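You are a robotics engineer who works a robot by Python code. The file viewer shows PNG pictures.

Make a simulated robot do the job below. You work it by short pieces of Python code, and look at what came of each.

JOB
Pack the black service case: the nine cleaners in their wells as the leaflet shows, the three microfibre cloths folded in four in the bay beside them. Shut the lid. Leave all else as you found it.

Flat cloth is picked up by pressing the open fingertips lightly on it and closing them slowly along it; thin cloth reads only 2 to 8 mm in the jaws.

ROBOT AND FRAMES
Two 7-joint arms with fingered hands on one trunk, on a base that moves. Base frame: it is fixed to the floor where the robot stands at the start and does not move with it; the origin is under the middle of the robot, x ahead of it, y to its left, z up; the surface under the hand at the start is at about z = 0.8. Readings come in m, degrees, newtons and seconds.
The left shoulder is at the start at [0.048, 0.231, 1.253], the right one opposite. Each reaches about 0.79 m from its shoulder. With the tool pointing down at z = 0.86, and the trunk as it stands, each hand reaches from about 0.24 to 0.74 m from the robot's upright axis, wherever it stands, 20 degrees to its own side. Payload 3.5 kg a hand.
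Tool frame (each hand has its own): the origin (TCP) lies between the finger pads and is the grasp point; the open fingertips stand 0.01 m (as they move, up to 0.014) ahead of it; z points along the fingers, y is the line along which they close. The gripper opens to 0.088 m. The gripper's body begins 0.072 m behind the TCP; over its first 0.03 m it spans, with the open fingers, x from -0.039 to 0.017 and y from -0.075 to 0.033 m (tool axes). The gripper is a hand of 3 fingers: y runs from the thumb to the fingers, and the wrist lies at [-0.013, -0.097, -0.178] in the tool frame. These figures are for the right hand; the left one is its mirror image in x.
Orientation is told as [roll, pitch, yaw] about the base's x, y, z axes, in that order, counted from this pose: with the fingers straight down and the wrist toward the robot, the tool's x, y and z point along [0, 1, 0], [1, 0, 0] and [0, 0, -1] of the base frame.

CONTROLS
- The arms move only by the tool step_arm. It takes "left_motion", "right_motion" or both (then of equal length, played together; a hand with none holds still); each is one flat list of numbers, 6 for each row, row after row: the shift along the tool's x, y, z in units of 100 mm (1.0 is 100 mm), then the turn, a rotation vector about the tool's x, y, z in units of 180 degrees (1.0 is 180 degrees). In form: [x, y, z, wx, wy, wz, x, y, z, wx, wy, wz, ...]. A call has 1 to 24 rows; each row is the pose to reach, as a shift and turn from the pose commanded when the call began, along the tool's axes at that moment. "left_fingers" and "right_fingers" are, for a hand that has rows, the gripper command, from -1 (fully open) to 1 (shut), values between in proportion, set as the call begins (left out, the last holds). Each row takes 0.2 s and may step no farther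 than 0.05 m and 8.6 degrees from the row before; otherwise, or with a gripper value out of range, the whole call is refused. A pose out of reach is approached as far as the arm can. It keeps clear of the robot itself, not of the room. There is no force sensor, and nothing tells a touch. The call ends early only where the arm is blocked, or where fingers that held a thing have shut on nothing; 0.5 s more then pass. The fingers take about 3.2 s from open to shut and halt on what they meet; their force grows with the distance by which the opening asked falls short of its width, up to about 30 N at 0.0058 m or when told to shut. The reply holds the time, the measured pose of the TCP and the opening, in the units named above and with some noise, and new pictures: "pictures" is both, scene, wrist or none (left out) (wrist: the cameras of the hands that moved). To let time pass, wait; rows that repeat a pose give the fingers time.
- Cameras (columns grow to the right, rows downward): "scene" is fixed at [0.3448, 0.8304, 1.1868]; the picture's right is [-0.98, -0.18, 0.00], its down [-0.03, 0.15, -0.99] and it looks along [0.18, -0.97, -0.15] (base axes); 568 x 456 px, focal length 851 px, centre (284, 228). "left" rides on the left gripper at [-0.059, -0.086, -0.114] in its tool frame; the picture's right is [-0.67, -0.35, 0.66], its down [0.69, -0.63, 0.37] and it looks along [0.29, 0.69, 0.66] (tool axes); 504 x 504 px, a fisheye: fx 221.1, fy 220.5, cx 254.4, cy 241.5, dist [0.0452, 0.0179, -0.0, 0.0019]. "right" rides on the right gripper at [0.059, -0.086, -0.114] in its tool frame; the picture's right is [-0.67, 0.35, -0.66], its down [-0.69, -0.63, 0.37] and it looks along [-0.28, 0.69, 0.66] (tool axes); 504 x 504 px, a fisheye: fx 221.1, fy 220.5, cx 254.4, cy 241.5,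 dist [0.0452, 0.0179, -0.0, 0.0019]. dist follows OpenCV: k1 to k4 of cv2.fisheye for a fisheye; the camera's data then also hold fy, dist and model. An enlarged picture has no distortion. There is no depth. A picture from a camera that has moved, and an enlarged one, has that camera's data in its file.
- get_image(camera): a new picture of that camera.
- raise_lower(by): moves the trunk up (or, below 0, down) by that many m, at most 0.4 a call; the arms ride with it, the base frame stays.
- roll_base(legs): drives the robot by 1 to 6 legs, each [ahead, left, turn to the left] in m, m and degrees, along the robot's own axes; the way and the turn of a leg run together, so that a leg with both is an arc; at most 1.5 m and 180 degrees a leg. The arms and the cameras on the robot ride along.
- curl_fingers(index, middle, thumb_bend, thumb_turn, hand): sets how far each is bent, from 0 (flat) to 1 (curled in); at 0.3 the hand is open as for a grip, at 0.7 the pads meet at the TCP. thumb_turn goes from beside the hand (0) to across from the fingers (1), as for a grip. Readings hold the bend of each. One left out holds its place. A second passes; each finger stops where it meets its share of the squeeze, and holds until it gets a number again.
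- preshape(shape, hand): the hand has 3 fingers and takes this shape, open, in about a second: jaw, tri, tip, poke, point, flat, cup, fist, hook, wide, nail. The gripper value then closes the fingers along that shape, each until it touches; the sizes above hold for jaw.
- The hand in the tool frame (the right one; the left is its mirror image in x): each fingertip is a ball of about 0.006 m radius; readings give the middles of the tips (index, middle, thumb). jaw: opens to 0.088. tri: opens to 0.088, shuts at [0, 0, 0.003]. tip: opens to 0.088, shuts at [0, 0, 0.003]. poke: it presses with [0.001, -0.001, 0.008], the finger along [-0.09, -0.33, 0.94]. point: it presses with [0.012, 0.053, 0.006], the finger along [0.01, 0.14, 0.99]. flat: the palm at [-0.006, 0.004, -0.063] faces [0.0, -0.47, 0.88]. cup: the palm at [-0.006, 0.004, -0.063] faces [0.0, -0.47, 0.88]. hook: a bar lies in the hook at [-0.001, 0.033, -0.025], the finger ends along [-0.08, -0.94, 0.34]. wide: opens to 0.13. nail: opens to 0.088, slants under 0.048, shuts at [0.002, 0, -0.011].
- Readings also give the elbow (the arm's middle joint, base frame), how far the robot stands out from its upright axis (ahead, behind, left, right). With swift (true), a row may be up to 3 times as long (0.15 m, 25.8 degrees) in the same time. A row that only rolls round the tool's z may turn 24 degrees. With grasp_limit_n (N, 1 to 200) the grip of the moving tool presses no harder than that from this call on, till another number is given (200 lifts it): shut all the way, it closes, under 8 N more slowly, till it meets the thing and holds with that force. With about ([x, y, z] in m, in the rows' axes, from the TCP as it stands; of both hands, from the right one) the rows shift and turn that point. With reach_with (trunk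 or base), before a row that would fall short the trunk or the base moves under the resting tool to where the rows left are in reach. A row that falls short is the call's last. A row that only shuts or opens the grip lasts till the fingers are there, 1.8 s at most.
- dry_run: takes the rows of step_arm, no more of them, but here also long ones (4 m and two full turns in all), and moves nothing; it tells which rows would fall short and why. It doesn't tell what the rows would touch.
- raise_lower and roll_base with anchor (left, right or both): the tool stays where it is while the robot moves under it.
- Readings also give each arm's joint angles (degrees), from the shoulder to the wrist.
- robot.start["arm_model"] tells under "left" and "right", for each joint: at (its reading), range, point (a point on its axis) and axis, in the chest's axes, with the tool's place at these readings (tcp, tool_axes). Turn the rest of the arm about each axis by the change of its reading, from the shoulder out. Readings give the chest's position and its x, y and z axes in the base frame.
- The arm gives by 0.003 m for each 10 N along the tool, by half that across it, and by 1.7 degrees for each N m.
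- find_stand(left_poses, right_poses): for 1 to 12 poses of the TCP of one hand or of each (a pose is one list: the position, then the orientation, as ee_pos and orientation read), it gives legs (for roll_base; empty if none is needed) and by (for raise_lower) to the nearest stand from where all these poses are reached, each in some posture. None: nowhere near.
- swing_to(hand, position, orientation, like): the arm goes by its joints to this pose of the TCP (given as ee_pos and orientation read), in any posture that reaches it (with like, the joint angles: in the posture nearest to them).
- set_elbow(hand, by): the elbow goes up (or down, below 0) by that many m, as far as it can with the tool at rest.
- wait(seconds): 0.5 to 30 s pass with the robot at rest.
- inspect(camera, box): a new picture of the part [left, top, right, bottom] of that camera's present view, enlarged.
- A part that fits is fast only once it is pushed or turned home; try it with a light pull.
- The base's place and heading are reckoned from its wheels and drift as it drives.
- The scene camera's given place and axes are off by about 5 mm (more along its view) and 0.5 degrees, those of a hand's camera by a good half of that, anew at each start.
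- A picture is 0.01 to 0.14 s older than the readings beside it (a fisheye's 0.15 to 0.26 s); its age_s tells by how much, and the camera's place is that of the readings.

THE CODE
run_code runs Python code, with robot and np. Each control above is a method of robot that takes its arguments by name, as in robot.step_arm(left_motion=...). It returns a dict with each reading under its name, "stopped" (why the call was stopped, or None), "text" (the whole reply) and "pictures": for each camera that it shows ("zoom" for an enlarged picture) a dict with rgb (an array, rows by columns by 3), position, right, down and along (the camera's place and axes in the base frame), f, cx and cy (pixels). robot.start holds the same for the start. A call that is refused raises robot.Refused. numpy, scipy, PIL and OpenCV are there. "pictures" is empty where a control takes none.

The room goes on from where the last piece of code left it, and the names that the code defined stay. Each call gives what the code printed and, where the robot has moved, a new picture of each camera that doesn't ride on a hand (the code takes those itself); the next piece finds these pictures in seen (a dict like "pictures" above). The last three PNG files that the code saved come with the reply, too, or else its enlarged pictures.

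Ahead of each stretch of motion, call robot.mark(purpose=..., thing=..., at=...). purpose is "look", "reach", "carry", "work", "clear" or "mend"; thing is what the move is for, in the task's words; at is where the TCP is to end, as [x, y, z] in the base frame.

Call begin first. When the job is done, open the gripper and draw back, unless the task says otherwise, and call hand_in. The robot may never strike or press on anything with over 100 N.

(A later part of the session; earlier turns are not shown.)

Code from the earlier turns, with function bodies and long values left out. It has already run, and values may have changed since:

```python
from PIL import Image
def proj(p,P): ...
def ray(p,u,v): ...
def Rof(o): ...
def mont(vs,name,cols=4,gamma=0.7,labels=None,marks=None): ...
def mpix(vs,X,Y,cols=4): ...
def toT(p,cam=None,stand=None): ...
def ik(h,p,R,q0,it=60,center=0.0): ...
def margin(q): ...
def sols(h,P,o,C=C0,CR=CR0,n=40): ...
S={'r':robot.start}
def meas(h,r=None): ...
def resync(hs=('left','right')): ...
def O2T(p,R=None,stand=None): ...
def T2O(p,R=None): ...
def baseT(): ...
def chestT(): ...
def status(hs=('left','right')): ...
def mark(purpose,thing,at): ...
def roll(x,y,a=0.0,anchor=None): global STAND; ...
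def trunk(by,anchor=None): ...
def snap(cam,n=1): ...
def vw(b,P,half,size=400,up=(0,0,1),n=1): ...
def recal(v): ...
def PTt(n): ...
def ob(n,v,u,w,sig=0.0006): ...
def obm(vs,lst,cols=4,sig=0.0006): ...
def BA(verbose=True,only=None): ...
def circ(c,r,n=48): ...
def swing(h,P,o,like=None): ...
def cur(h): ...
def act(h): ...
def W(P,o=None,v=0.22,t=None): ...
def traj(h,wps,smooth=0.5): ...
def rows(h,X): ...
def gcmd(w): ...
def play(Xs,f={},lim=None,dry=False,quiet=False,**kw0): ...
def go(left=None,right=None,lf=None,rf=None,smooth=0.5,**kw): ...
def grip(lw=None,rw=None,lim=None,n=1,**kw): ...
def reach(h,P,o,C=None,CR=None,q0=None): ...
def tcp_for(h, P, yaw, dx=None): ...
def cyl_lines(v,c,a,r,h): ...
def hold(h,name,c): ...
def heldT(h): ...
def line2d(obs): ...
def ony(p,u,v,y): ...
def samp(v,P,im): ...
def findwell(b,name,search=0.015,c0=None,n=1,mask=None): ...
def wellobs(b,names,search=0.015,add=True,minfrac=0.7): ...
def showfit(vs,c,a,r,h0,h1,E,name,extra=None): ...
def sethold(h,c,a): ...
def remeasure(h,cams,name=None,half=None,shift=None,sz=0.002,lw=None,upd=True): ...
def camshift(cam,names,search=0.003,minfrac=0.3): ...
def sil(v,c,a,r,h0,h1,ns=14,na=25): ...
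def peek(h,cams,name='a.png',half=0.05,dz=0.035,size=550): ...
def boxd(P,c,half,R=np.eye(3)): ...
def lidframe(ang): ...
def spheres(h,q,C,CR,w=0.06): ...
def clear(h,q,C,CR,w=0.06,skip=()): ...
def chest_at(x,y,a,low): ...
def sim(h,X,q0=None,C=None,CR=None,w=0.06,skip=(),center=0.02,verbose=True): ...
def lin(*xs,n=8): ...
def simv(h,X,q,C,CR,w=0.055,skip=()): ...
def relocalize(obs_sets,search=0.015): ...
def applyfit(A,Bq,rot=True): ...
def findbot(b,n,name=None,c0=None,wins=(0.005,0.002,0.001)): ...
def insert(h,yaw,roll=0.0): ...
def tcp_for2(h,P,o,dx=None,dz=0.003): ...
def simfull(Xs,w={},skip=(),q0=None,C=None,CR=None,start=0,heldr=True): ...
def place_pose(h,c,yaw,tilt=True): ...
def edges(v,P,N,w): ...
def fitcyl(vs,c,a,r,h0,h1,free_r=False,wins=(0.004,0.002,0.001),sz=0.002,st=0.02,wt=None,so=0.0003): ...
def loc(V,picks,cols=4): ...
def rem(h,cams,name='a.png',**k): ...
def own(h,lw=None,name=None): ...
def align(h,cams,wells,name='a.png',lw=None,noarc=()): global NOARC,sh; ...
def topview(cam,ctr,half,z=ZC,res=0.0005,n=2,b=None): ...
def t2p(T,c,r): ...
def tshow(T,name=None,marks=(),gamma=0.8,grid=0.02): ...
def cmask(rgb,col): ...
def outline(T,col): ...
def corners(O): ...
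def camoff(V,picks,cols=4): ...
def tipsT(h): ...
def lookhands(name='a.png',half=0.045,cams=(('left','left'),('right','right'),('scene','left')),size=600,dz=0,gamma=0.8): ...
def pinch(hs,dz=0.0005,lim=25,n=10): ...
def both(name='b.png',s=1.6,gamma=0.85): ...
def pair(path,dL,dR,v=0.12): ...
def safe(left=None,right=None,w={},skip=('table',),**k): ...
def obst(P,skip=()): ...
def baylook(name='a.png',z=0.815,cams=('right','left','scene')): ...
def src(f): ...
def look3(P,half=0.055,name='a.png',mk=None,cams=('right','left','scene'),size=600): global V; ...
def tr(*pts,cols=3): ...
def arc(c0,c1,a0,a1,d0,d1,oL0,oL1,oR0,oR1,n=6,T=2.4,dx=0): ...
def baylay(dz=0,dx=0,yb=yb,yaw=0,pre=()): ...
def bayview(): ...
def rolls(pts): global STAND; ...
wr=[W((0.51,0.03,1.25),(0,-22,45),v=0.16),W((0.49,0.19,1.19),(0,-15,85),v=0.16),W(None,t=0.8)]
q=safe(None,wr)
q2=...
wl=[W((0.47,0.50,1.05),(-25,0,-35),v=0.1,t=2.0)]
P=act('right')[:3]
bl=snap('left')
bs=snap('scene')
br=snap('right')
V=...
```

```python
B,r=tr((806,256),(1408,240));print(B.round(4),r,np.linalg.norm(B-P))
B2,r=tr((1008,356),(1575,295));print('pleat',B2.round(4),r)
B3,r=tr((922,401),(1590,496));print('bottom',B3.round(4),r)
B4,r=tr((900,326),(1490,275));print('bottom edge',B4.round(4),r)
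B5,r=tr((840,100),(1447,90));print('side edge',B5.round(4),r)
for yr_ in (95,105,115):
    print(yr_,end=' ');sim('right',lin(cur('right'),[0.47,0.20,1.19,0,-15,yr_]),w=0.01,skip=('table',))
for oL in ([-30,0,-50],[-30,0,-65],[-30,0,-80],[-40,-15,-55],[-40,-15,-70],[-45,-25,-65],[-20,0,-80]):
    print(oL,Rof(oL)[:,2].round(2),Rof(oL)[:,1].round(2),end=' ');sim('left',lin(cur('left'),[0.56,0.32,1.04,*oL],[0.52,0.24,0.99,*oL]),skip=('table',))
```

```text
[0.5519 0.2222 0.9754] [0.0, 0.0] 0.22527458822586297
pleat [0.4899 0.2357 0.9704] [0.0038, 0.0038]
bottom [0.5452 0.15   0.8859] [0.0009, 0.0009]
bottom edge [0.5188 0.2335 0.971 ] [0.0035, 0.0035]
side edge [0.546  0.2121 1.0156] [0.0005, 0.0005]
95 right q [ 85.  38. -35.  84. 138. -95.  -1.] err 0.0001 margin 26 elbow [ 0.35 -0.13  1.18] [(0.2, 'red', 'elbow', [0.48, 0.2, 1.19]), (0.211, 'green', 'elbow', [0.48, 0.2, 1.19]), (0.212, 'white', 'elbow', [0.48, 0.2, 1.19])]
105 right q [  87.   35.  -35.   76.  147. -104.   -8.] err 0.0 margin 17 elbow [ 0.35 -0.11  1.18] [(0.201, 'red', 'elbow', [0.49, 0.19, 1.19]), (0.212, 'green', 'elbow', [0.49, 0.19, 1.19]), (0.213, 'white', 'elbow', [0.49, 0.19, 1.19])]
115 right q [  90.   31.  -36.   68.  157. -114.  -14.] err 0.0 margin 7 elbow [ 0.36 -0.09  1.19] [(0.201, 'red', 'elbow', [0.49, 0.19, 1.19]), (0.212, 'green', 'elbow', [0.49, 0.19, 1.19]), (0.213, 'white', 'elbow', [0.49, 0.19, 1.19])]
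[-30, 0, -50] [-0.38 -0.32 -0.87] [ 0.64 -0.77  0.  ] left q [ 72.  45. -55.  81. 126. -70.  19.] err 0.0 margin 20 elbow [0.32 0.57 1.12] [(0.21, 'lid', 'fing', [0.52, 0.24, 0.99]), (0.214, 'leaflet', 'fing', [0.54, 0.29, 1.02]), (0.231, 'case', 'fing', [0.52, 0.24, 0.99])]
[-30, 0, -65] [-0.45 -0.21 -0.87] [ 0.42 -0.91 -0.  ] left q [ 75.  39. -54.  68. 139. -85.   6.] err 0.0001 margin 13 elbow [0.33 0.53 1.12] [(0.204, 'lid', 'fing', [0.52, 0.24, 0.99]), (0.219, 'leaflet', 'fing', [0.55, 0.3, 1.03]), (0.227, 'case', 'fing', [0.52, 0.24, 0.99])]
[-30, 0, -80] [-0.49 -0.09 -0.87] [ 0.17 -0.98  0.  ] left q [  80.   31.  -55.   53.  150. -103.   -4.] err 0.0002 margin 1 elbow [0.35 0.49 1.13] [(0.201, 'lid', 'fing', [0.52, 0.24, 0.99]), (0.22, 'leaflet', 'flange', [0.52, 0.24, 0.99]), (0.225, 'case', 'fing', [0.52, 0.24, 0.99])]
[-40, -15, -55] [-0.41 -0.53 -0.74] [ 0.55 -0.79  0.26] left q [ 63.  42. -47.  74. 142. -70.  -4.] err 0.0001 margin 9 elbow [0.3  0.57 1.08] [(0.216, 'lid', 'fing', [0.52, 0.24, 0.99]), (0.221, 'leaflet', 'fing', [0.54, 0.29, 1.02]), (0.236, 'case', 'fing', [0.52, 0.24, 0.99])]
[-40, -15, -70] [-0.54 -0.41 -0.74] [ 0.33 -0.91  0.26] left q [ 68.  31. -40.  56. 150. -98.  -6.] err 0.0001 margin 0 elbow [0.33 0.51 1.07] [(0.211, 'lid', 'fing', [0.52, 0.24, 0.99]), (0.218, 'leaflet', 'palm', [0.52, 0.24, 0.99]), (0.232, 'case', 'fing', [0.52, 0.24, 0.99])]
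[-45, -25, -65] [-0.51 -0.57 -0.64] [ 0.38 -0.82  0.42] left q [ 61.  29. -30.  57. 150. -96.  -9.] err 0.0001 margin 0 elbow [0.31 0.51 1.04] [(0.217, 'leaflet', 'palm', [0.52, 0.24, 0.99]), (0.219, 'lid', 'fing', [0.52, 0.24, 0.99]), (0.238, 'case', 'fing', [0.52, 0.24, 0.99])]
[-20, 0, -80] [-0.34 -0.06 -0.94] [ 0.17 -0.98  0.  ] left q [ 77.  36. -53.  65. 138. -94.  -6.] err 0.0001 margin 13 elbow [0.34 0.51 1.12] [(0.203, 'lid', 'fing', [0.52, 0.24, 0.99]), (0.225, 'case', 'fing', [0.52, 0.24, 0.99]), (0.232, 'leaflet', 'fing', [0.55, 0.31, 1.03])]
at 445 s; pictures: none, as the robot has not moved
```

```python
oL=(-32,0,-62);zL=Rof(oL)[:,2];G=np.array([0.497,0.246,0.99])
wr=[W((0.47,0.20,1.19),(0,-15,103),t=1.0)]
wl=[W(G-0.075*zL+[0.01,0.09,0],(-30,0,-50),v=0.16),W(G-0.06*zL+[0.005,0.005,0],oL,v=0.12),W(None,t=0.5)]
q=safe(wl,wr);safe(wl+[W(G,oL)],wr)
mark('reach','purple microfibre cloth',G)
go(wl,wr,lf=0.055)
look3(G+[0.01,0,0],half=0.07,cams=('left','scene','right'),mk=np.vstack([tipsT('left'),G]))
```

```text
14 rows err 0.0002 margin 19 [(0.096, 'arms', 'cam', 'fing', 10), (0.201, 'r', 'red', 'elbow', 0), (0.212, 'r', 'green', 'elbow', 0), (0.213, 'r', 'white', 'elbow', 0), (0.217, 'r', 'blue', 'elbow', 0)] {'left': [78.0, 43.0, -52.0, 67.0, 145.0, -91.0, 10.0], 'right': [87.0, 35.0, -35.0, 78.0, 145.0, -102.0, -7.0]}
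15 rows err 0.0002 margin 19 [(0.092, 'arms', 'cam', 'fing', 12), (0.201, 'r', 'red', 'elbow', 0), (0.212, 'r', 'green', 'elbow', 0), (0.213, 'r', 'white', 'elbow', 0), (0.217, 'r', 'blue', 'elbow', 0)] {'left': [71.0, 44.0, -53.0, 78.0, 137.0, -81.0, 10.0], 'right': [87.0, 35.0, -35.0, 78.0, 145.0, -102.0, -7.0]}
t 448.3 stopped None base [-0.012  0.19   0.268] trunk [-0.249, 0.206] out [0.65, 0.26, 0.43, 0.38]
  left [0.5304 0.2658 1.0405] [-32.1   0.1 -62.2] err mm [ 0.3 -0.1 -0.4] w 0.0538 q [77.7, 43.2, -50.9, 67.8, 144.3, -91.5, 11.3] elb [0.33 0.55 1.14]
  right [0.4704 0.1985 1.1899] [ -0.1 -15.  102.9] err mm [ 0.4 -1.5 -0.1] w 0.0 q [87.1, 35.6, -34.8, 78.9, 144.8, -101.6, -6.1] elb [ 0.35 -0.12  1.18]
Traceback (most recent call last):
  File "code201", line 8, in <module>
    look3(G+[0.01,0,0],half=0.07,cams=('left','scene','right'),mk=np.vstack([tipsT('left'),G]))
    ~~~~~^^^^^^^^^^^^^^^^^^^^^^^^^^^^^^^^^^^^^^^^^^^^^^^^^^^^^^^^^^^^^^^^^^^^^^^^^^^^^^^^^^^^^^
  File "code121", line 5, in look3
    V=[vw(snap(c),P,half,size,n=2) for c in cams];mont(V,name,cols=len(cams),marks=None if mk is None else [mk]*len(cams))
          ~~~~^^^
  File "code16", line 5, in snap
    return toT(p)
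  File "code11", line 7, in toT
    b=p.get('base',B[cam]); R=np.array([b['right'],b['down'],b['along']]).T
                   ~^^^^^
IndexError: only integers, slices (`:`), ellipsis (`...`), numpy.newaxis (`None`) and integer or boolean arrays are valid indices
at 448 s; pictures: scene
```

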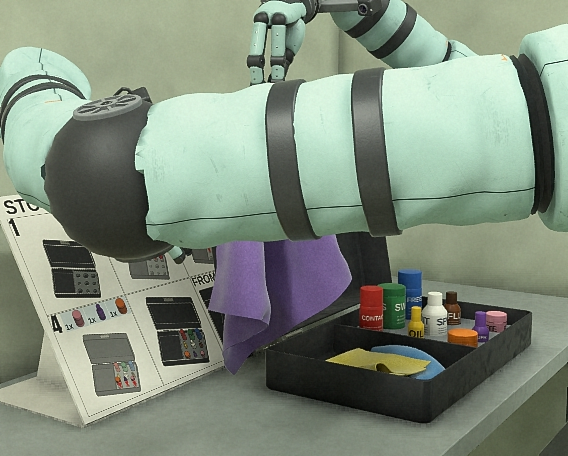

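```python
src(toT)
PB=B.copy();B={'left':None,'right':None,'scene':None}
look3(G+[0.01,0,0],half=0.07,cams=('left','scene','right'),mk=np.vstack([tipsT('left'),G]))
```

```text
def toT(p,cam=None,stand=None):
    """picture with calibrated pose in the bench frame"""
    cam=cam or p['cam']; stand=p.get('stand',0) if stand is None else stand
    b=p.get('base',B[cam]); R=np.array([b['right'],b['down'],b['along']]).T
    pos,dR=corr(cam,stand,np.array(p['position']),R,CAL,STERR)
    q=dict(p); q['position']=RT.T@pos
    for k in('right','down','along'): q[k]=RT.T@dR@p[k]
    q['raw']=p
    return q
at 449 s; pictures: a.png
```

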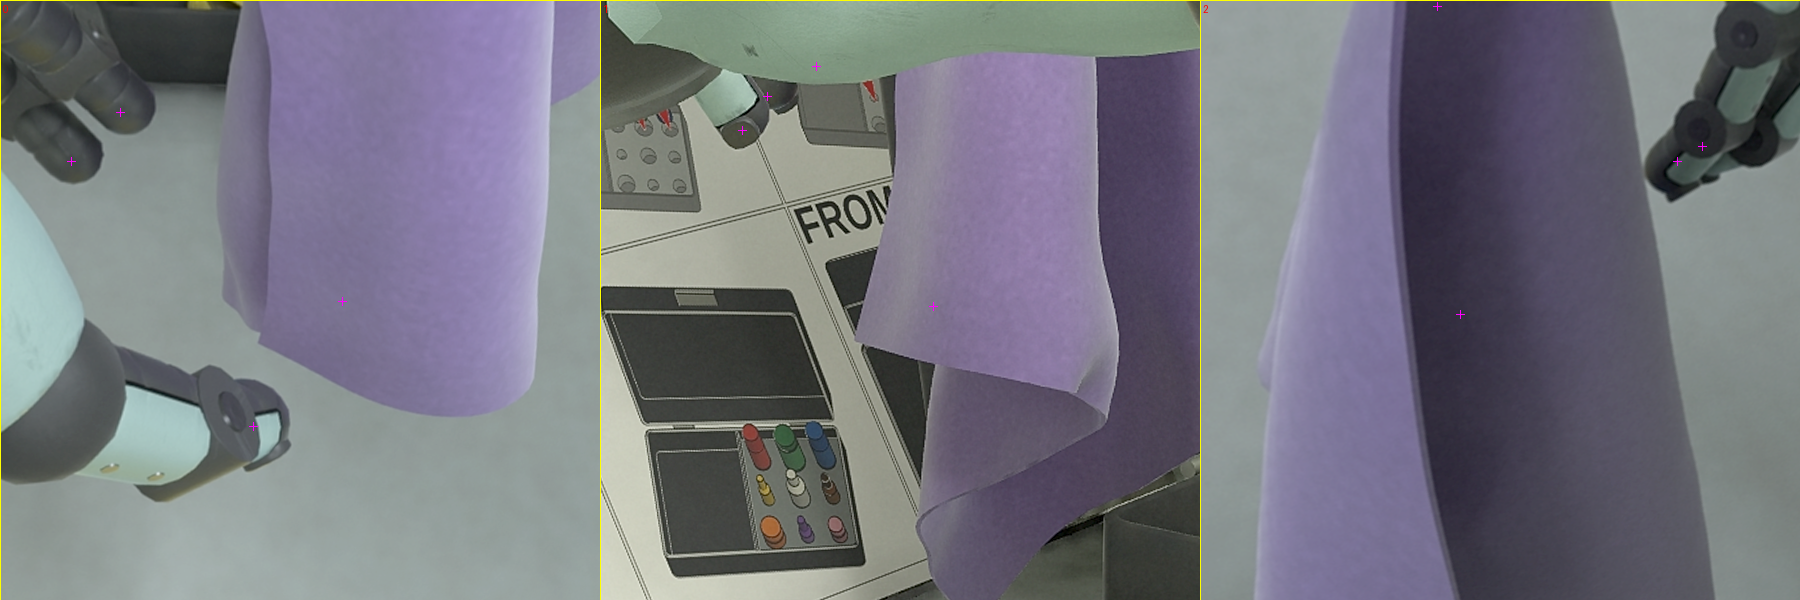

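```python
PB,r=tr((258,343),(856,342));print('B',PB.round(4),r)
print('2nd fold',tr((224,297),(918,522)))
print('pleat',tr((470,416),(1075,392)),tr((530,390),(1107,418)))
for pl,ps in (((268,250),(882,230)),((270,100),(897,90)),((360,395),(950,362))):
    # match along the epipolar line
    v,u,w=mpix(V,*pl,3);d=ray(v,u,w)
    print(pl,[((v['position']+t*d).round(3).tolist(),proj(V[1],v['position']+t*d).round(0).tolist()) for t in np.linalg.norm(PB-v['position'])+np.array([-0.06,-0.04,-0.02,0])])
print(tipsT('left').round(3))
```

```text
B [0.5164 0.2517 0.9794] [0.0007, 0.0007]
2nd fold (array([0.5328, 0.2069, 0.9214]), [0.0006, 0.0006])
pleat (array([0.4584, 0.2596, 0.9747]), [0.0101, 0.0101]) (array([0.4467, 0.2549, 0.9714]), [0.0047, 0.0047])
(268, 250) [([0.512, 0.265, 1.041], [232.0, 95.0]), ([0.513, 0.254, 1.024], [258.0, 160.0]), ([0.514, 0.243, 1.007], [283.0, 223.0]), ([0.515, 0.233, 0.99], [308.0, 284.0])]
(270, 100) [([0.512, 0.245, 1.056], [286.0, 18.0]), ([0.513, 0.231, 1.041], [318.0, 72.0]), ([0.514, 0.218, 1.026], [349.0, 125.0]), ([0.516, 0.204, 1.012], [378.0, 177.0])]
(360, 395) [([0.495, 0.286, 1.029], [229.0, 168.0]), ([0.494, 0.278, 1.011], [255.0, 244.0]), ([0.493, 0.271, 0.993], [281.0, 318.0]), ([0.492, 0.263, 0.974], [306.0, 390.0])]
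[[0.541 0.234 1.04 ]
 [0.551 0.241 1.032]
 [0.513 0.295 1.037]]
at 449 s; pictures: none, as the robot has not moved
```

```python
G=np.array([0.498,0.251,0.995])
go([W((0.524,0.249,1.025),oL,v=0.06),W(G,oL,v=0.06),W(None,t=0.2)],None,lf=0.038,smooth=0.3)
look3(G+[0.01,0,0],half=0.06,cams=('left','scene'),name='b.png')
```

```text
t 450.7 stopped None base [-0.012  0.19   0.268] trunk [-0.249, 0.206] out [0.62, 0.26, 0.45, 0.38]
  left [0.4978 0.2508 0.9951] [-32.1   0.1 -62.2] err mm [-0.2 -0.2  0.1] w 0.0382 q [71.7, 45.1, -53.2, 78.9, 138.0, -81.5, 10.7] elb [0.32 0.56 1.12]
at 451 s; pictures: scene, b.png
```

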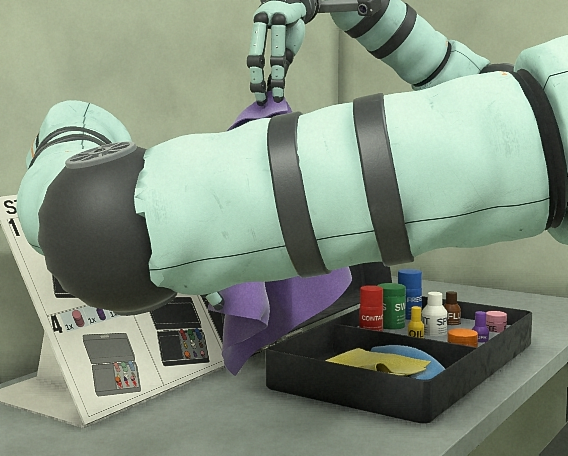

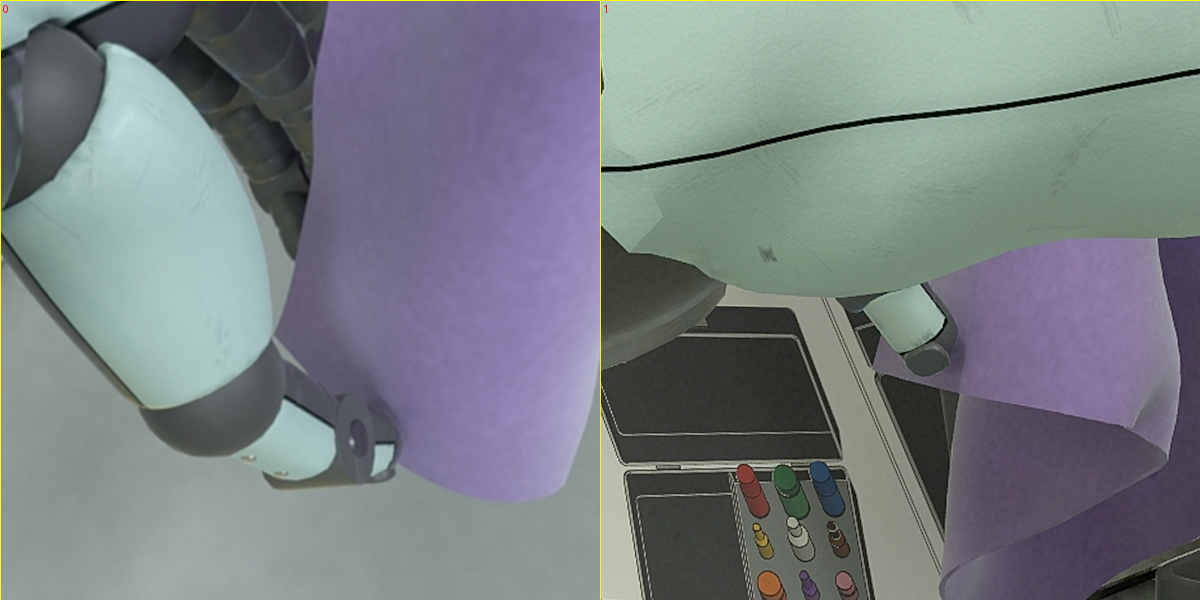

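```python
go([W(G+[-0.001,0,0.003],oL,t=1.4)],None,lf=0,lim=25,smooth=0.2);print(S['r']['left_fingertips'],S['r']['left_width'])
look3(G+[0.01,0,0],half=0.06,cams=('left','scene'),name='b.png')
def arc3(L1,R1,n=8,T=3.0):
    L0=cur('left');R0=cur('right');L1=np.array(L1,float);R1=np.array(R1,float);wl=[];wr=[]
    d0=L0[:3]-R0[:3];d1=L1[:3]-R1[:3];n0,n1=np.linalg.norm(d0),np.linalg.norm(d1);om=np.arccos(d0@d1/n0/n1)
    for s in np.linspace(0,1,n+1)[1:]:
        u=(np.sin((1-s)*om)*d0/n0+np.sin(s*om)*d1/n1)/np.sin(om)*(n0+(n1-n0)*s)/2
        c=(L0[:3]+R0[:3])/2*(1-s)+(L1[:3]+R1[:3])/2*s
        wl.append(W(c+u,L0[3:]*(1-s)+L1[3:]*s,v=1,t=T/n));wr.append(W(c-u,R0[3:]*(1-s)+R1[3:]*s,v=1,t=T/n))
    return wl,wr
for oL2 in ((20,0,-70),(25,0,-80)):
    wl,wr=arc3([0.598,0.41,1.09,*oL2],[0.386,0.41,1.09,0,0,85],T=2.6)
    q=safe(wl,wr)
    simfull({'left':lin([0.598,0.41,1.09,*oL2],[0.598,0.43,1.06,*oL2],[0.598,0.27,0.92,*oL2],[0.598,0.42,0.82,*oL2]),
      'right':lin([0.386,0.41,1.09,85],[0.386,0.43,1.06,85],[0.386,0.27,0.92,85],[0.386,0.42,0.82,85])},q0=q,skip=('table',))
```

```text
t 454.5 stopped None base [-0.012  0.19   0.268] trunk [-0.249, 0.206] out [0.61, 0.26, 0.45, 0.38]
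  left [0.497  0.2506 0.9977] [-32.1   0.1 -62.1] err mm [ 0.  -0.4 -0.3] w 0.0 q [71.9, 45.3, -53.2, 79.1, 138.1, -81.5, 11.1] elb [0.32 0.56 1.12]
[[-0.0054, 0.0038, 0.0041], [0.0092, 0.0008, 0.0042], [0.0005, -0.0032, 0.0031]] 0.0
15 rows err 0.0 margin 20 [(0.053, 'arms', 'cam', 'knuck', 14), (0.204, 'r', 'red', 'elbow', 0), (0.215, 'r', 'green', 'elbow', 0), (0.216, 'r', 'white', 'elbow', 0), (0.224, 'r', 'yellow', 'elbow', 0)] {'left': [75.0, 61.0, -44.0, 85.0, 114.0, -80.0, -17.0], 'right': [99.0, 10.0, -57.0, 79.0, 108.0, -81.0, 26.0]}
24 rows err 0.0 margin 21 [(0.053, 'arms', 'cam', 'knuck', 23), (0.114, 'r', 'yellow', 'elbow', 15), (0.116, 'r', 'orange', 'elbow', 19), (0.117, 'r', 'case', 'elbow', 21), (0.126, 'r', 'purple', 'elbow', 15)] {'left': [51.0, 48.0, -48.0, 74.0, 94.0, -51.0, -43.0], 'right': [70.0, -2.0, -69.0, 64.0, 79.0, -58.0, 5.0]}
15 rows err 0.0 margin 20 [(0.061, 'arms', 'cam', 'knuck', 14), (0.204, 'r', 'red', 'elbow', 0), (0.215, 'r', 'green', 'elbow', 0), (0.216, 'r', 'white', 'elbow', 0), (0.224, 'r', 'yellow', 'elbow', 0)] {'left': [72.0, 60.0, -39.0, 85.0, 116.0, -81.0, -30.0], 'right': [99.0, 10.0, -57.0, 79.0, 108.0, -81.0, 26.0]}
24 rows err 0.0 margin 21 [(0.061, 'arms', 'cam', 'knuck', 0), (0.114, 'r', 'yellow', 'elbow', 15), (0.116, 'r', 'orange', 'elbow', 19), (0.117, 'r', 'case', 'elbow', 21), (0.126, 'r', 'purple', 'elbow', 15)] {'left': [48.0, 46.0, -42.0, 72.0, 99.0, -54.0, -59.0], 'right': [70.0, -2.0, -69.0, 64.0, 79.0, -58.0, 5.0]}
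at 455 s; pictures: scene, b.png
```

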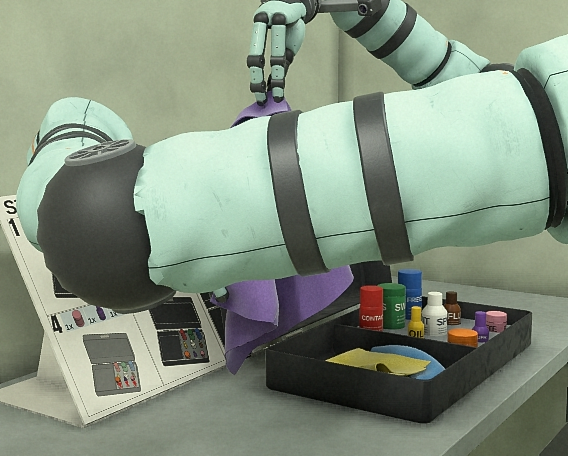

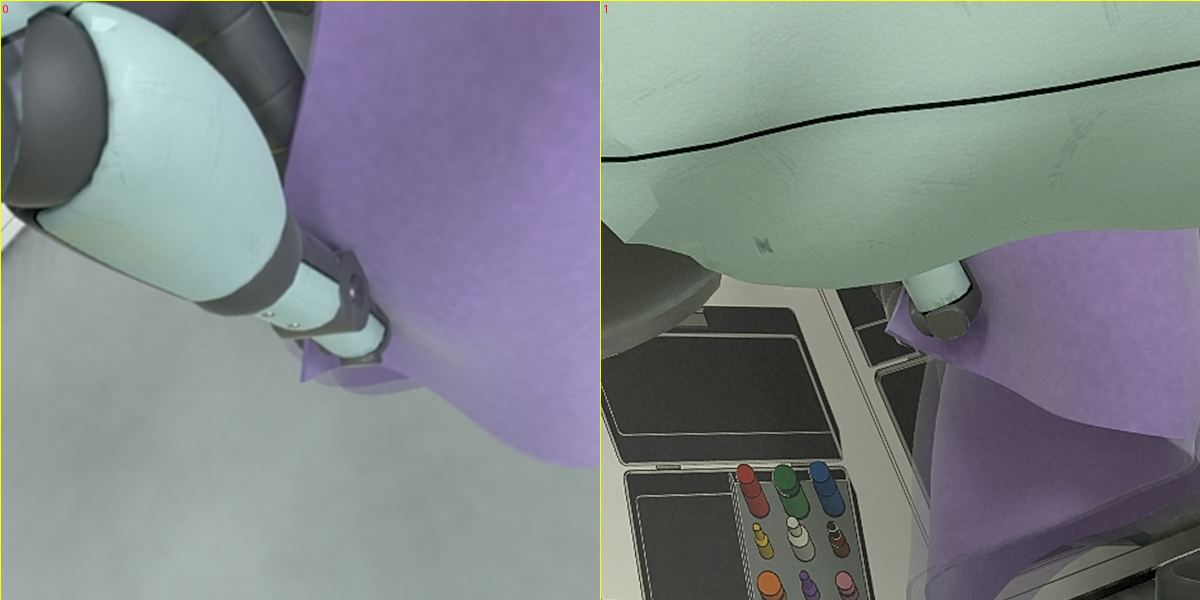

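```python
oL2=(22,0,-80)
wl,wr=arc3([0.602,0.42,1.085,*oL2],[0.39,0.42,1.085,0,0,88],T=2.6)
safe(wl,wr)
mark('work','purple microfibre cloth',(0.39,0.42,1.085))
go(wl+[W(None,t=0.5)],wr+[W(None,t=0.5)])
look3([0.495,0.42,0.97],half=0.19,cams=('left','right','scene'));both('b.png')
```

```text
15 rows err 0.0 margin 20 [(0.068, 'arms', 'cam', 'knuck', 14), (0.204, 'r', 'red', 'elbow', 0), (0.215, 'r', 'green', 'elbow', 0), (0.216, 'r', 'white', 'elbow', 0), (0.224, 'r', 'yellow', 'elbow', 0)] {'left': [72.0, 60.0, -40.0, 80.0, 120.0, -84.0, -31.0], 'right': [98.0, 7.0, -56.0, 74.0, 109.0, -81.0, 20.0]}
t 459.7 stopped None base [-0.012  0.19   0.268] trunk [-0.249, 0.206] out [0.63, 0.26, 0.51, 0.31]
  left [0.6024 0.4198 1.0847] [ 21.9  -0.2 -80.1] err mm [ 0.4 -0.2 -0.3] w 0.0 q [72.1, 59.4, -38.6, 80.3, 119.8, -84.3, -31.1] elb [0.28 0.62 1.16]
  right [0.3903 0.4196 1.0848] [ 0.   0.2 88.1] err mm [ 0.3 -0.4 -0.2] w 0.0 q [98.3, 6.7, -55.4, 74.0, 108.6, -82.3, 20.7] elb [0.35 0.05 1.19]
at 461 s; pictures: scene, a.png, b.png
```

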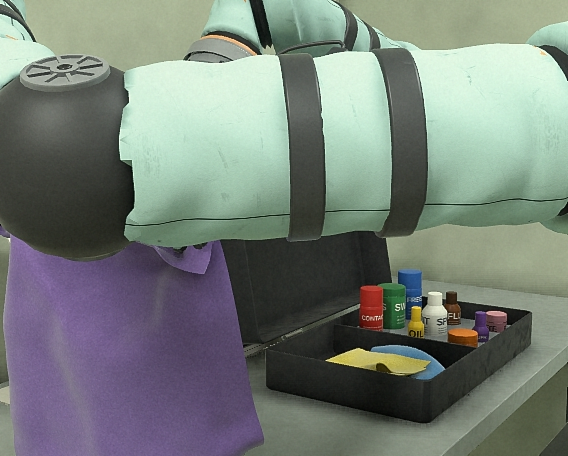

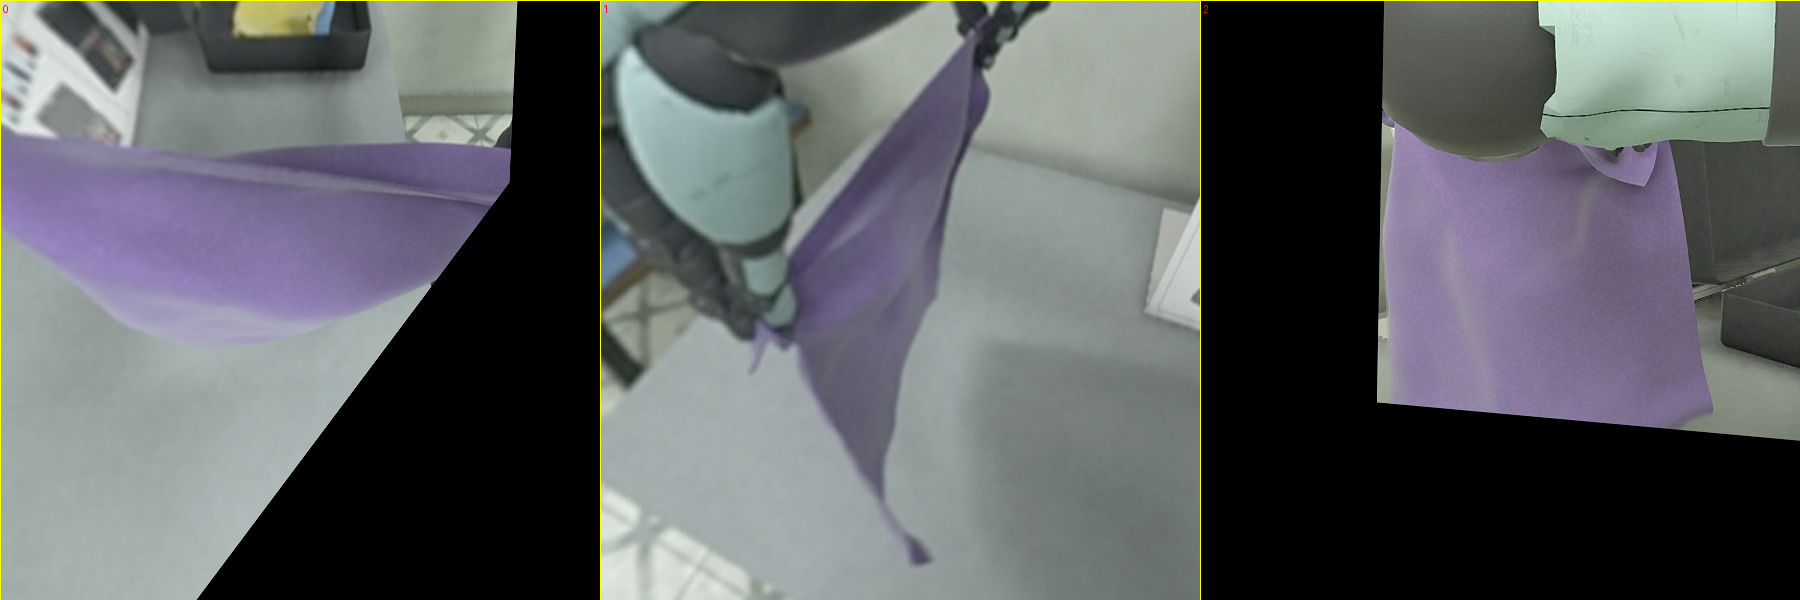

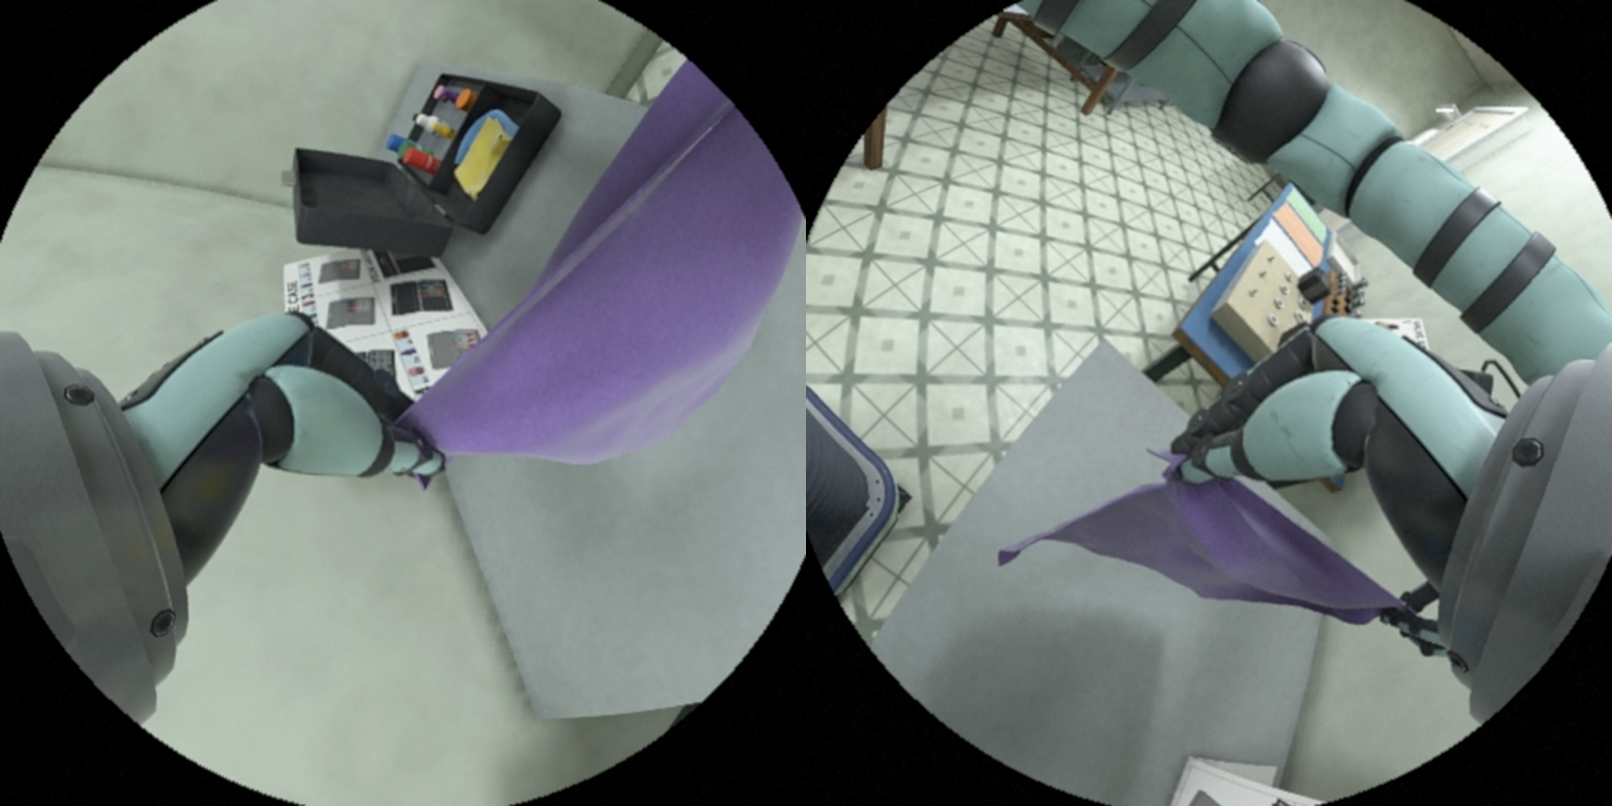

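```python
bl=snap('left');bs=snap('scene');br=snap('right')
V=[vw(br,[0.375,0.40,0.86],0.05,600,n=2),vw(bs,[0.385,0.40,0.89],0.05,600,n=2),vw(br,[0.60,0.40,0.87],0.07,600,n=2),vw(br,[0.39,0.42,1.08],0.04,600,n=2),vw(bl,[0.602,0.42,1.08],0.04,600,n=2),vw(br,[0.602,0.42,1.07],0.05,600,n=2)]
mont(V,'a.png',cols=3)
```

```text
at 461 s; pictures: a.png
```

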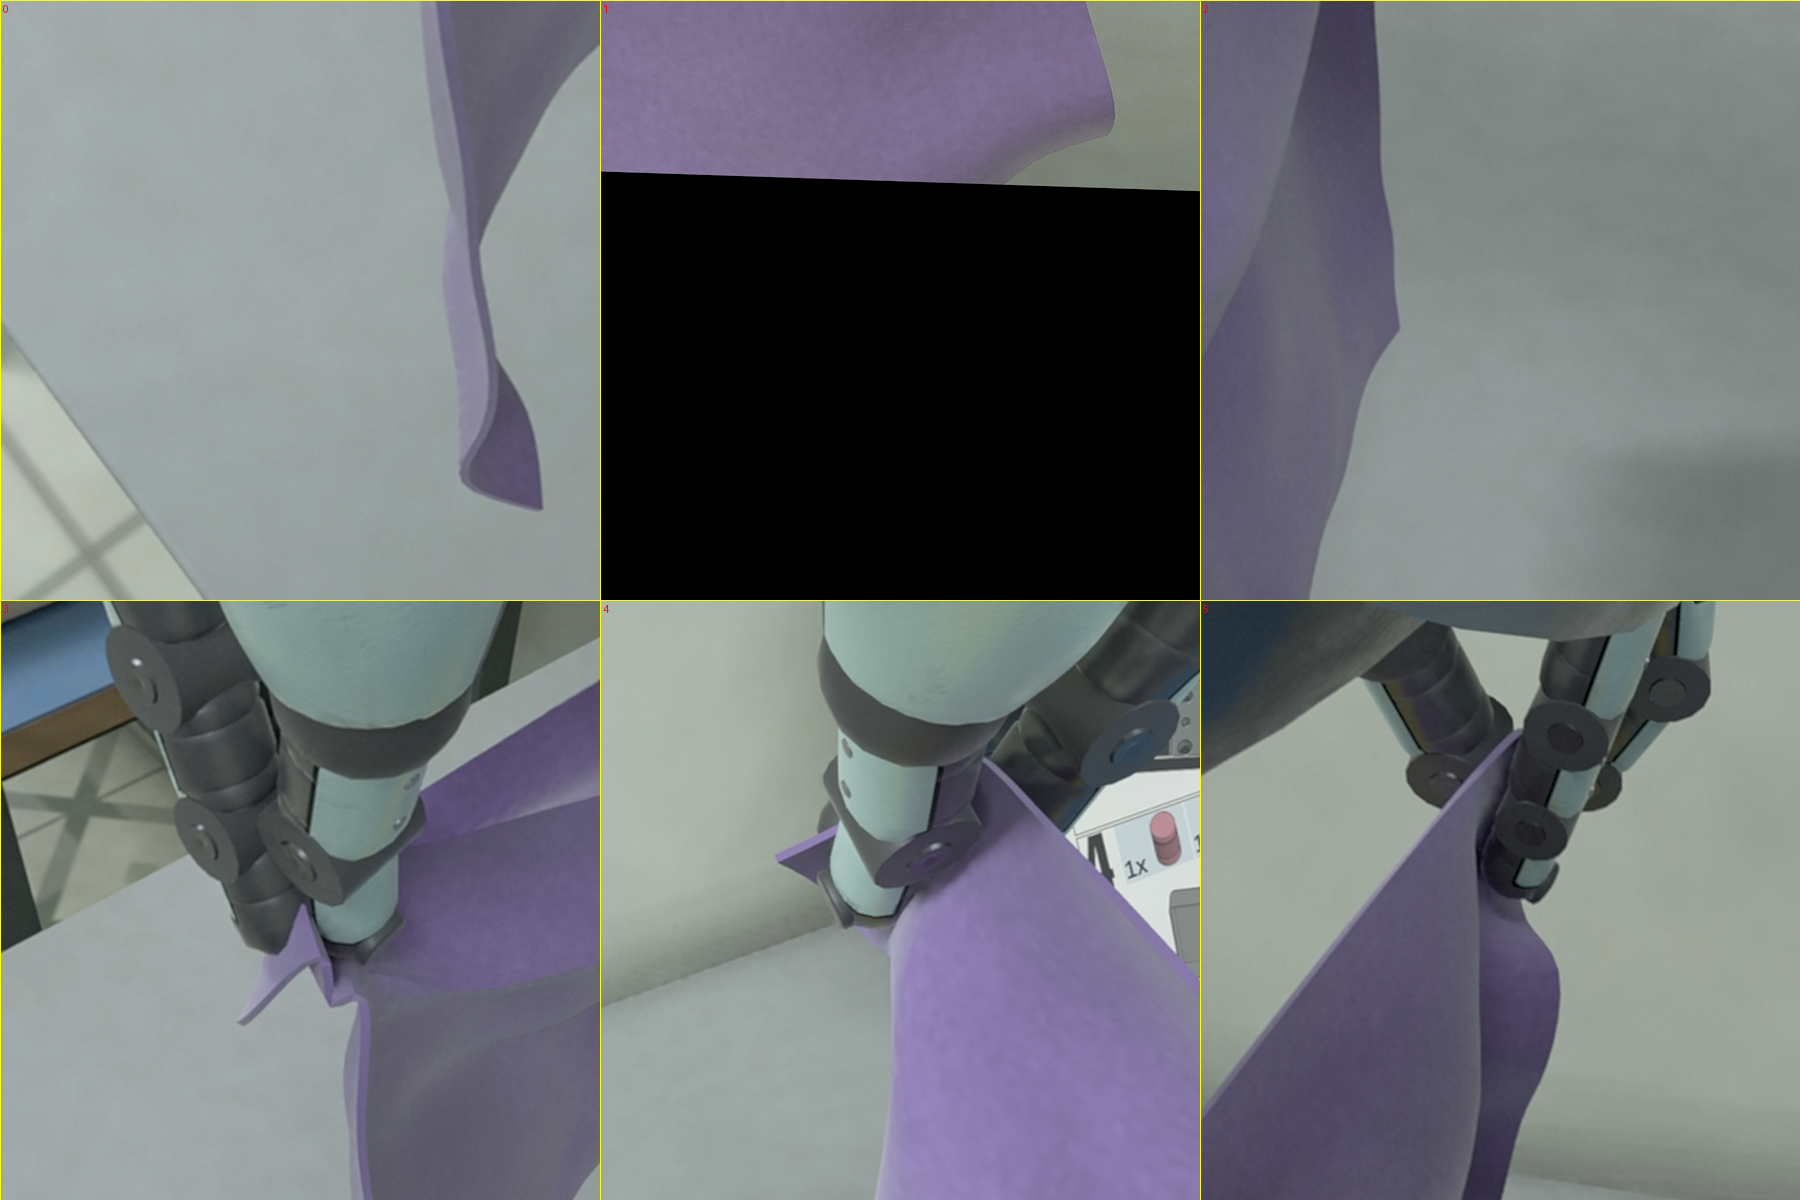

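```python
dL=np.array([0.606,0,0]);dR=np.array([0.39,0,0])
path=[(0,0.30,1.085),(0,0.165,1.075),(0,0.19,1.045),(0,0.28,0.98),(0,0.375,0.915)]
wl,wr=pair(path,dL,dR,v=0.13)
q=safe(wl,wr)
simfull({'left':lin([0.606,0.375,0.915,*oL2],[0.606,0.21,0.82,*oL2]),'right':lin([0.39,0.375,0.915,88],[0.39,0.23,0.82,88])},q0=q,skip=('table',))
simfull({'left':lin([0.606,0.375,0.915,*oL2],[0.606,0.47,0.82,*oL2]),'right':lin([0.39,0.375,0.915,88],[0.39,0.46,0.82,88])},q0=q,skip=('table',))
```

```text
23 rows err 0.0001 margin 30 [(0.068, 'arms', 'cam', 'knuck', 0), (0.128, 'l', 'lid', 'fing', 10), (0.129, 'r', 'yellow', 'elbow', 16), (0.133, 'r', 'orange', 'elbow', 19), (0.136, 'r', 'case', 'elbow', 21)] {'left': [59.0, 48.0, -45.0, 79.0, 101.0, -64.0, -40.0], 'right': [73.0, 9.0, -61.0, 83.0, 88.0, -74.0, 13.0]}
8 rows err 0.0001 margin 32 [(0.064, 'arms', 'cam', 'knuck', 7), (0.071, 'r', 'orange', 'elbow', 7), (0.087, 'l', 'leaflet', 'fing', 7), (0.101, 'r', 'case', 'elbow', 6), (0.12, 'r', 'purple', 'elbow', 7)] {'left': [62.0, 23.0, -54.0, 62.0, 80.0, -51.0, -34.0], 'right': [54.0, 30.0, -61.0, 98.0, 85.0, -67.0, -2.0]}
8 rows err 0.0001 margin 10 [(0.072, 'arms', 'cam', 'knuck', 0), (0.129, 'r', 'case', 'elbow', 2), (0.14, 'r', 'orange', 'elbow', 0), (0.168, 'l', 'leaflet', 'fing', 0), (0.188, 'r', 'yellow', 'elbow', 0)] {'left': [49.0, 47.0, -39.0, 62.0, 109.0, -62.0, -68.0], 'right': [72.0, -13.0, -63.0, 47.0, 82.0, -59.0, -8.0]}
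at 461 s; pictures: none, as the robot has not moved
```

```python
mark('work','purple microfibre cloth',(0.39,0.375,0.915))
go(wl+[W(None,t=0.3)],wr+[W(None,t=0.3)],even=True)
TR=topview('right',(0.50,0.28),0.17,z=0.806,res=0.0005);TL=topview('left',(0.50,0.28),0.17,z=0.806,res=0.0005)
M=Image.new('RGB',(1360,680));M.paste(tshow(TL),(0,0));M.paste(tshow(TR),(680,0));M.save('a.png');both('b.png')
```

```text
t 465.7 stopped None base [-0.012  0.19   0.268] trunk [-0.249, 0.206] out [0.64, 0.26, 0.49, 0.3]
  left [0.6059 0.3744 0.9155] [ 21.9  -0.2 -80.1] err mm [-0.1 -0.6  0.5] w 0.0 q [58.9, 49.2, -44.8, 79.4, 101.9, -63.9, -40.4] elb [0.28 0.6  1.08]
  right [0.3909 0.3736 0.915 ] [ 0.   0.2 88.1] err mm [ 0.9 -1.4  0. ] w 0.0 q [73.6, 9.0, -61.4, 83.4, 88.5, -74.0, 13.4] elb [ 0.33 -0.    1.06]
at 466 s; pictures: scene, a.png, b.png
```

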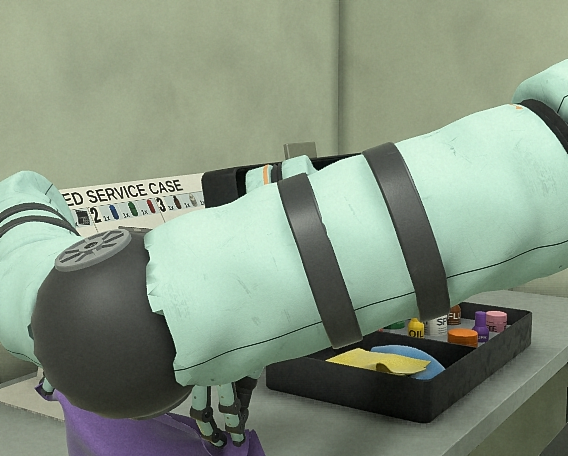

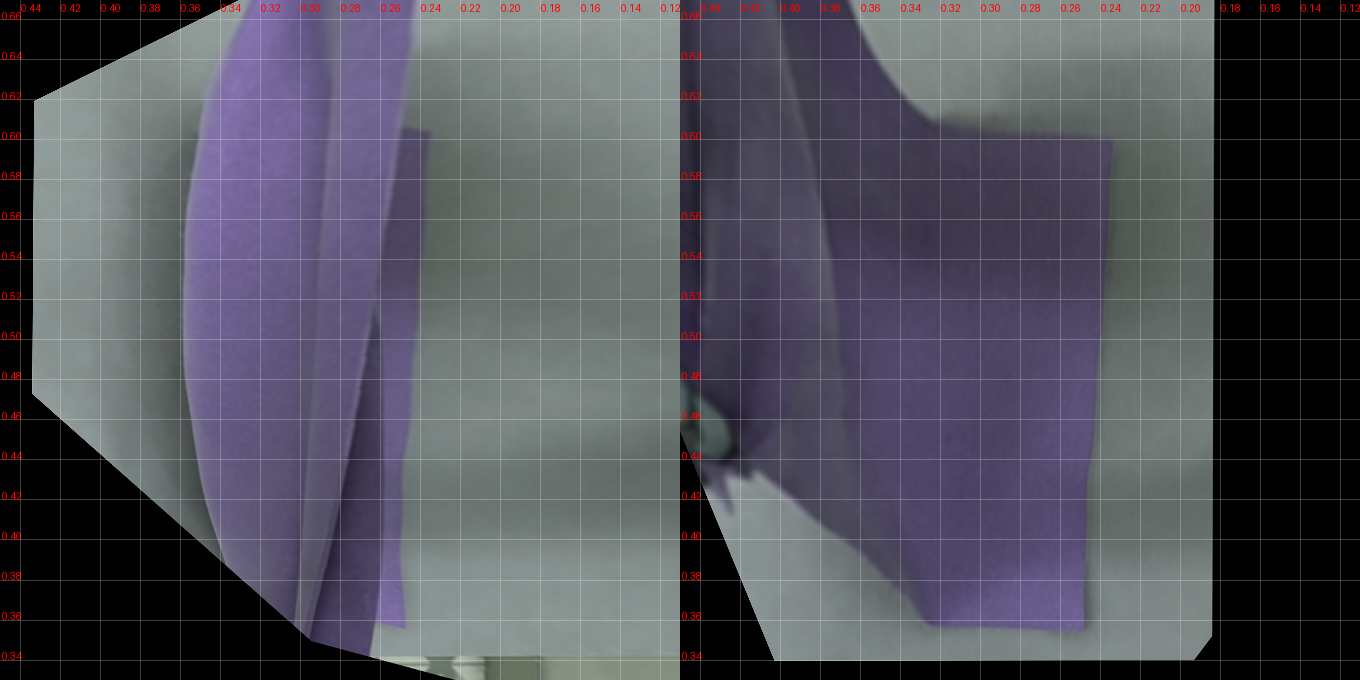

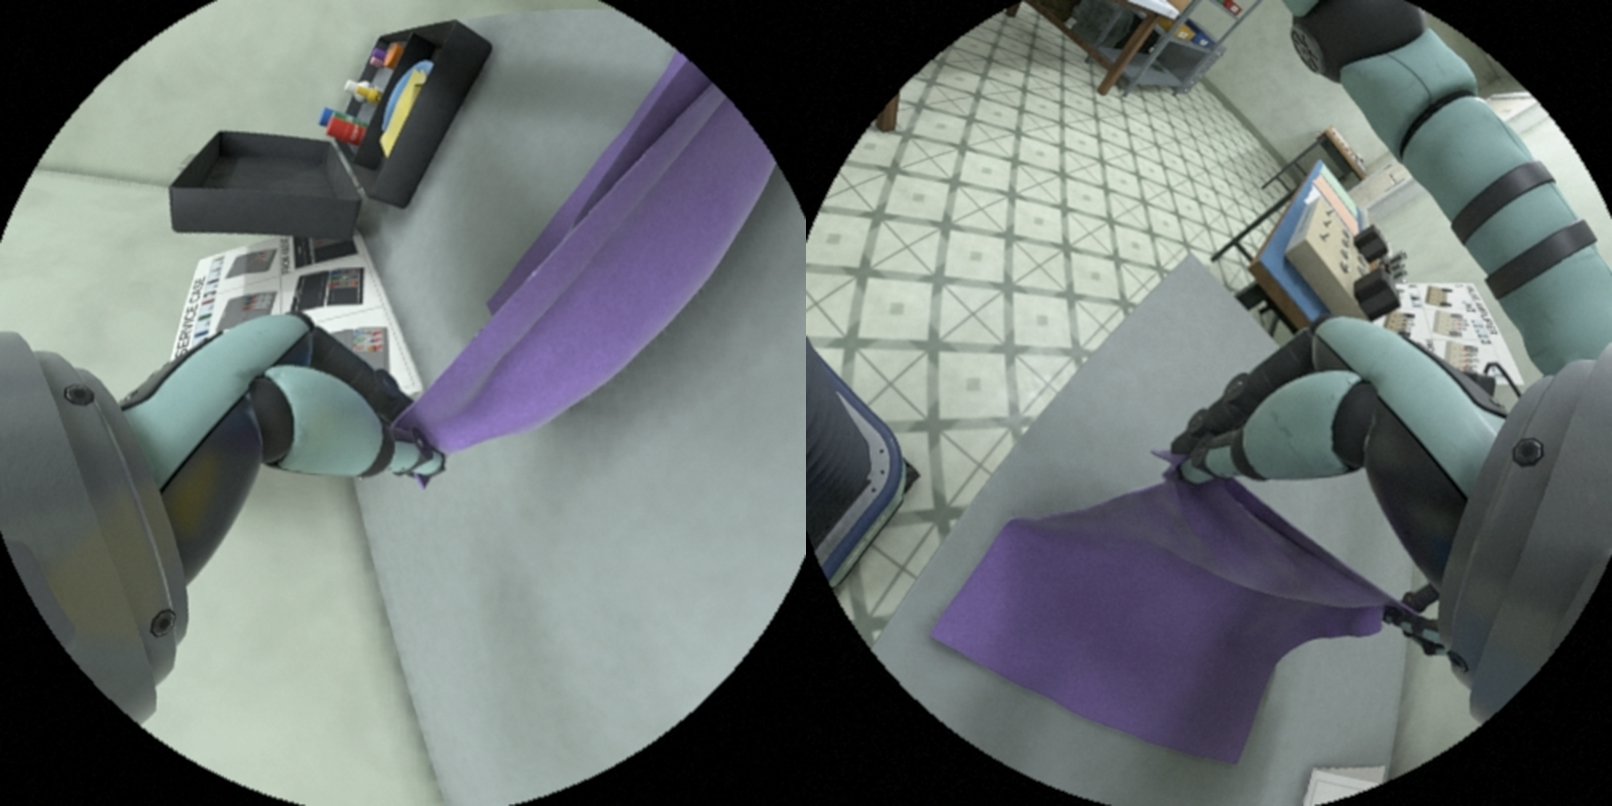

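```python
pr=[(0.386,0.372,0.897),(0.381,0.340,0.885),(0.377,0.310,0.860),(0.375,0.294,0.835),(0.375,0.288,0.822)]
pl=[(0.602,0.362,0.900),(0.597,0.322,0.890),(0.592,0.286,0.862),(0.590,0.267,0.836),(0.590,0.261,0.822)]
ts=[0.35,0.45,0.5,0.4,0.3]
wl=[W(p,(22-3*i,0,-80-1.5*i),v=1,t=t) for i,(p,t) in enumerate(zip(pl,ts))]+[W(None,t=0.3)]
wr=[W(p,88,v=1,t=t) for p,t in zip(pr,ts)]+[W(None,t=0.3)]
safe(wl,wr)
```

```text
14 rows err 0.0002 margin 32 [(0.069, 'arms', 'cam', 'knuck', 2), (0.089, 'r', 'orange', 'elbow', 9), (0.093, 'r', 'case', 'elbow', 11), (0.106, 'l', 'leaflet', 'fing', 10), (0.15, 'r', 'purple', 'elbow', 10)] {'left': [63.0, 27.0, -51.0, 56.0, 105.0, -66.0, -47.0], 'right': [58.0, 21.0, -65.0, 94.0, 80.0, -67.0, 5.0]}
at 466 s; pictures: none, as the robot has not moved
```

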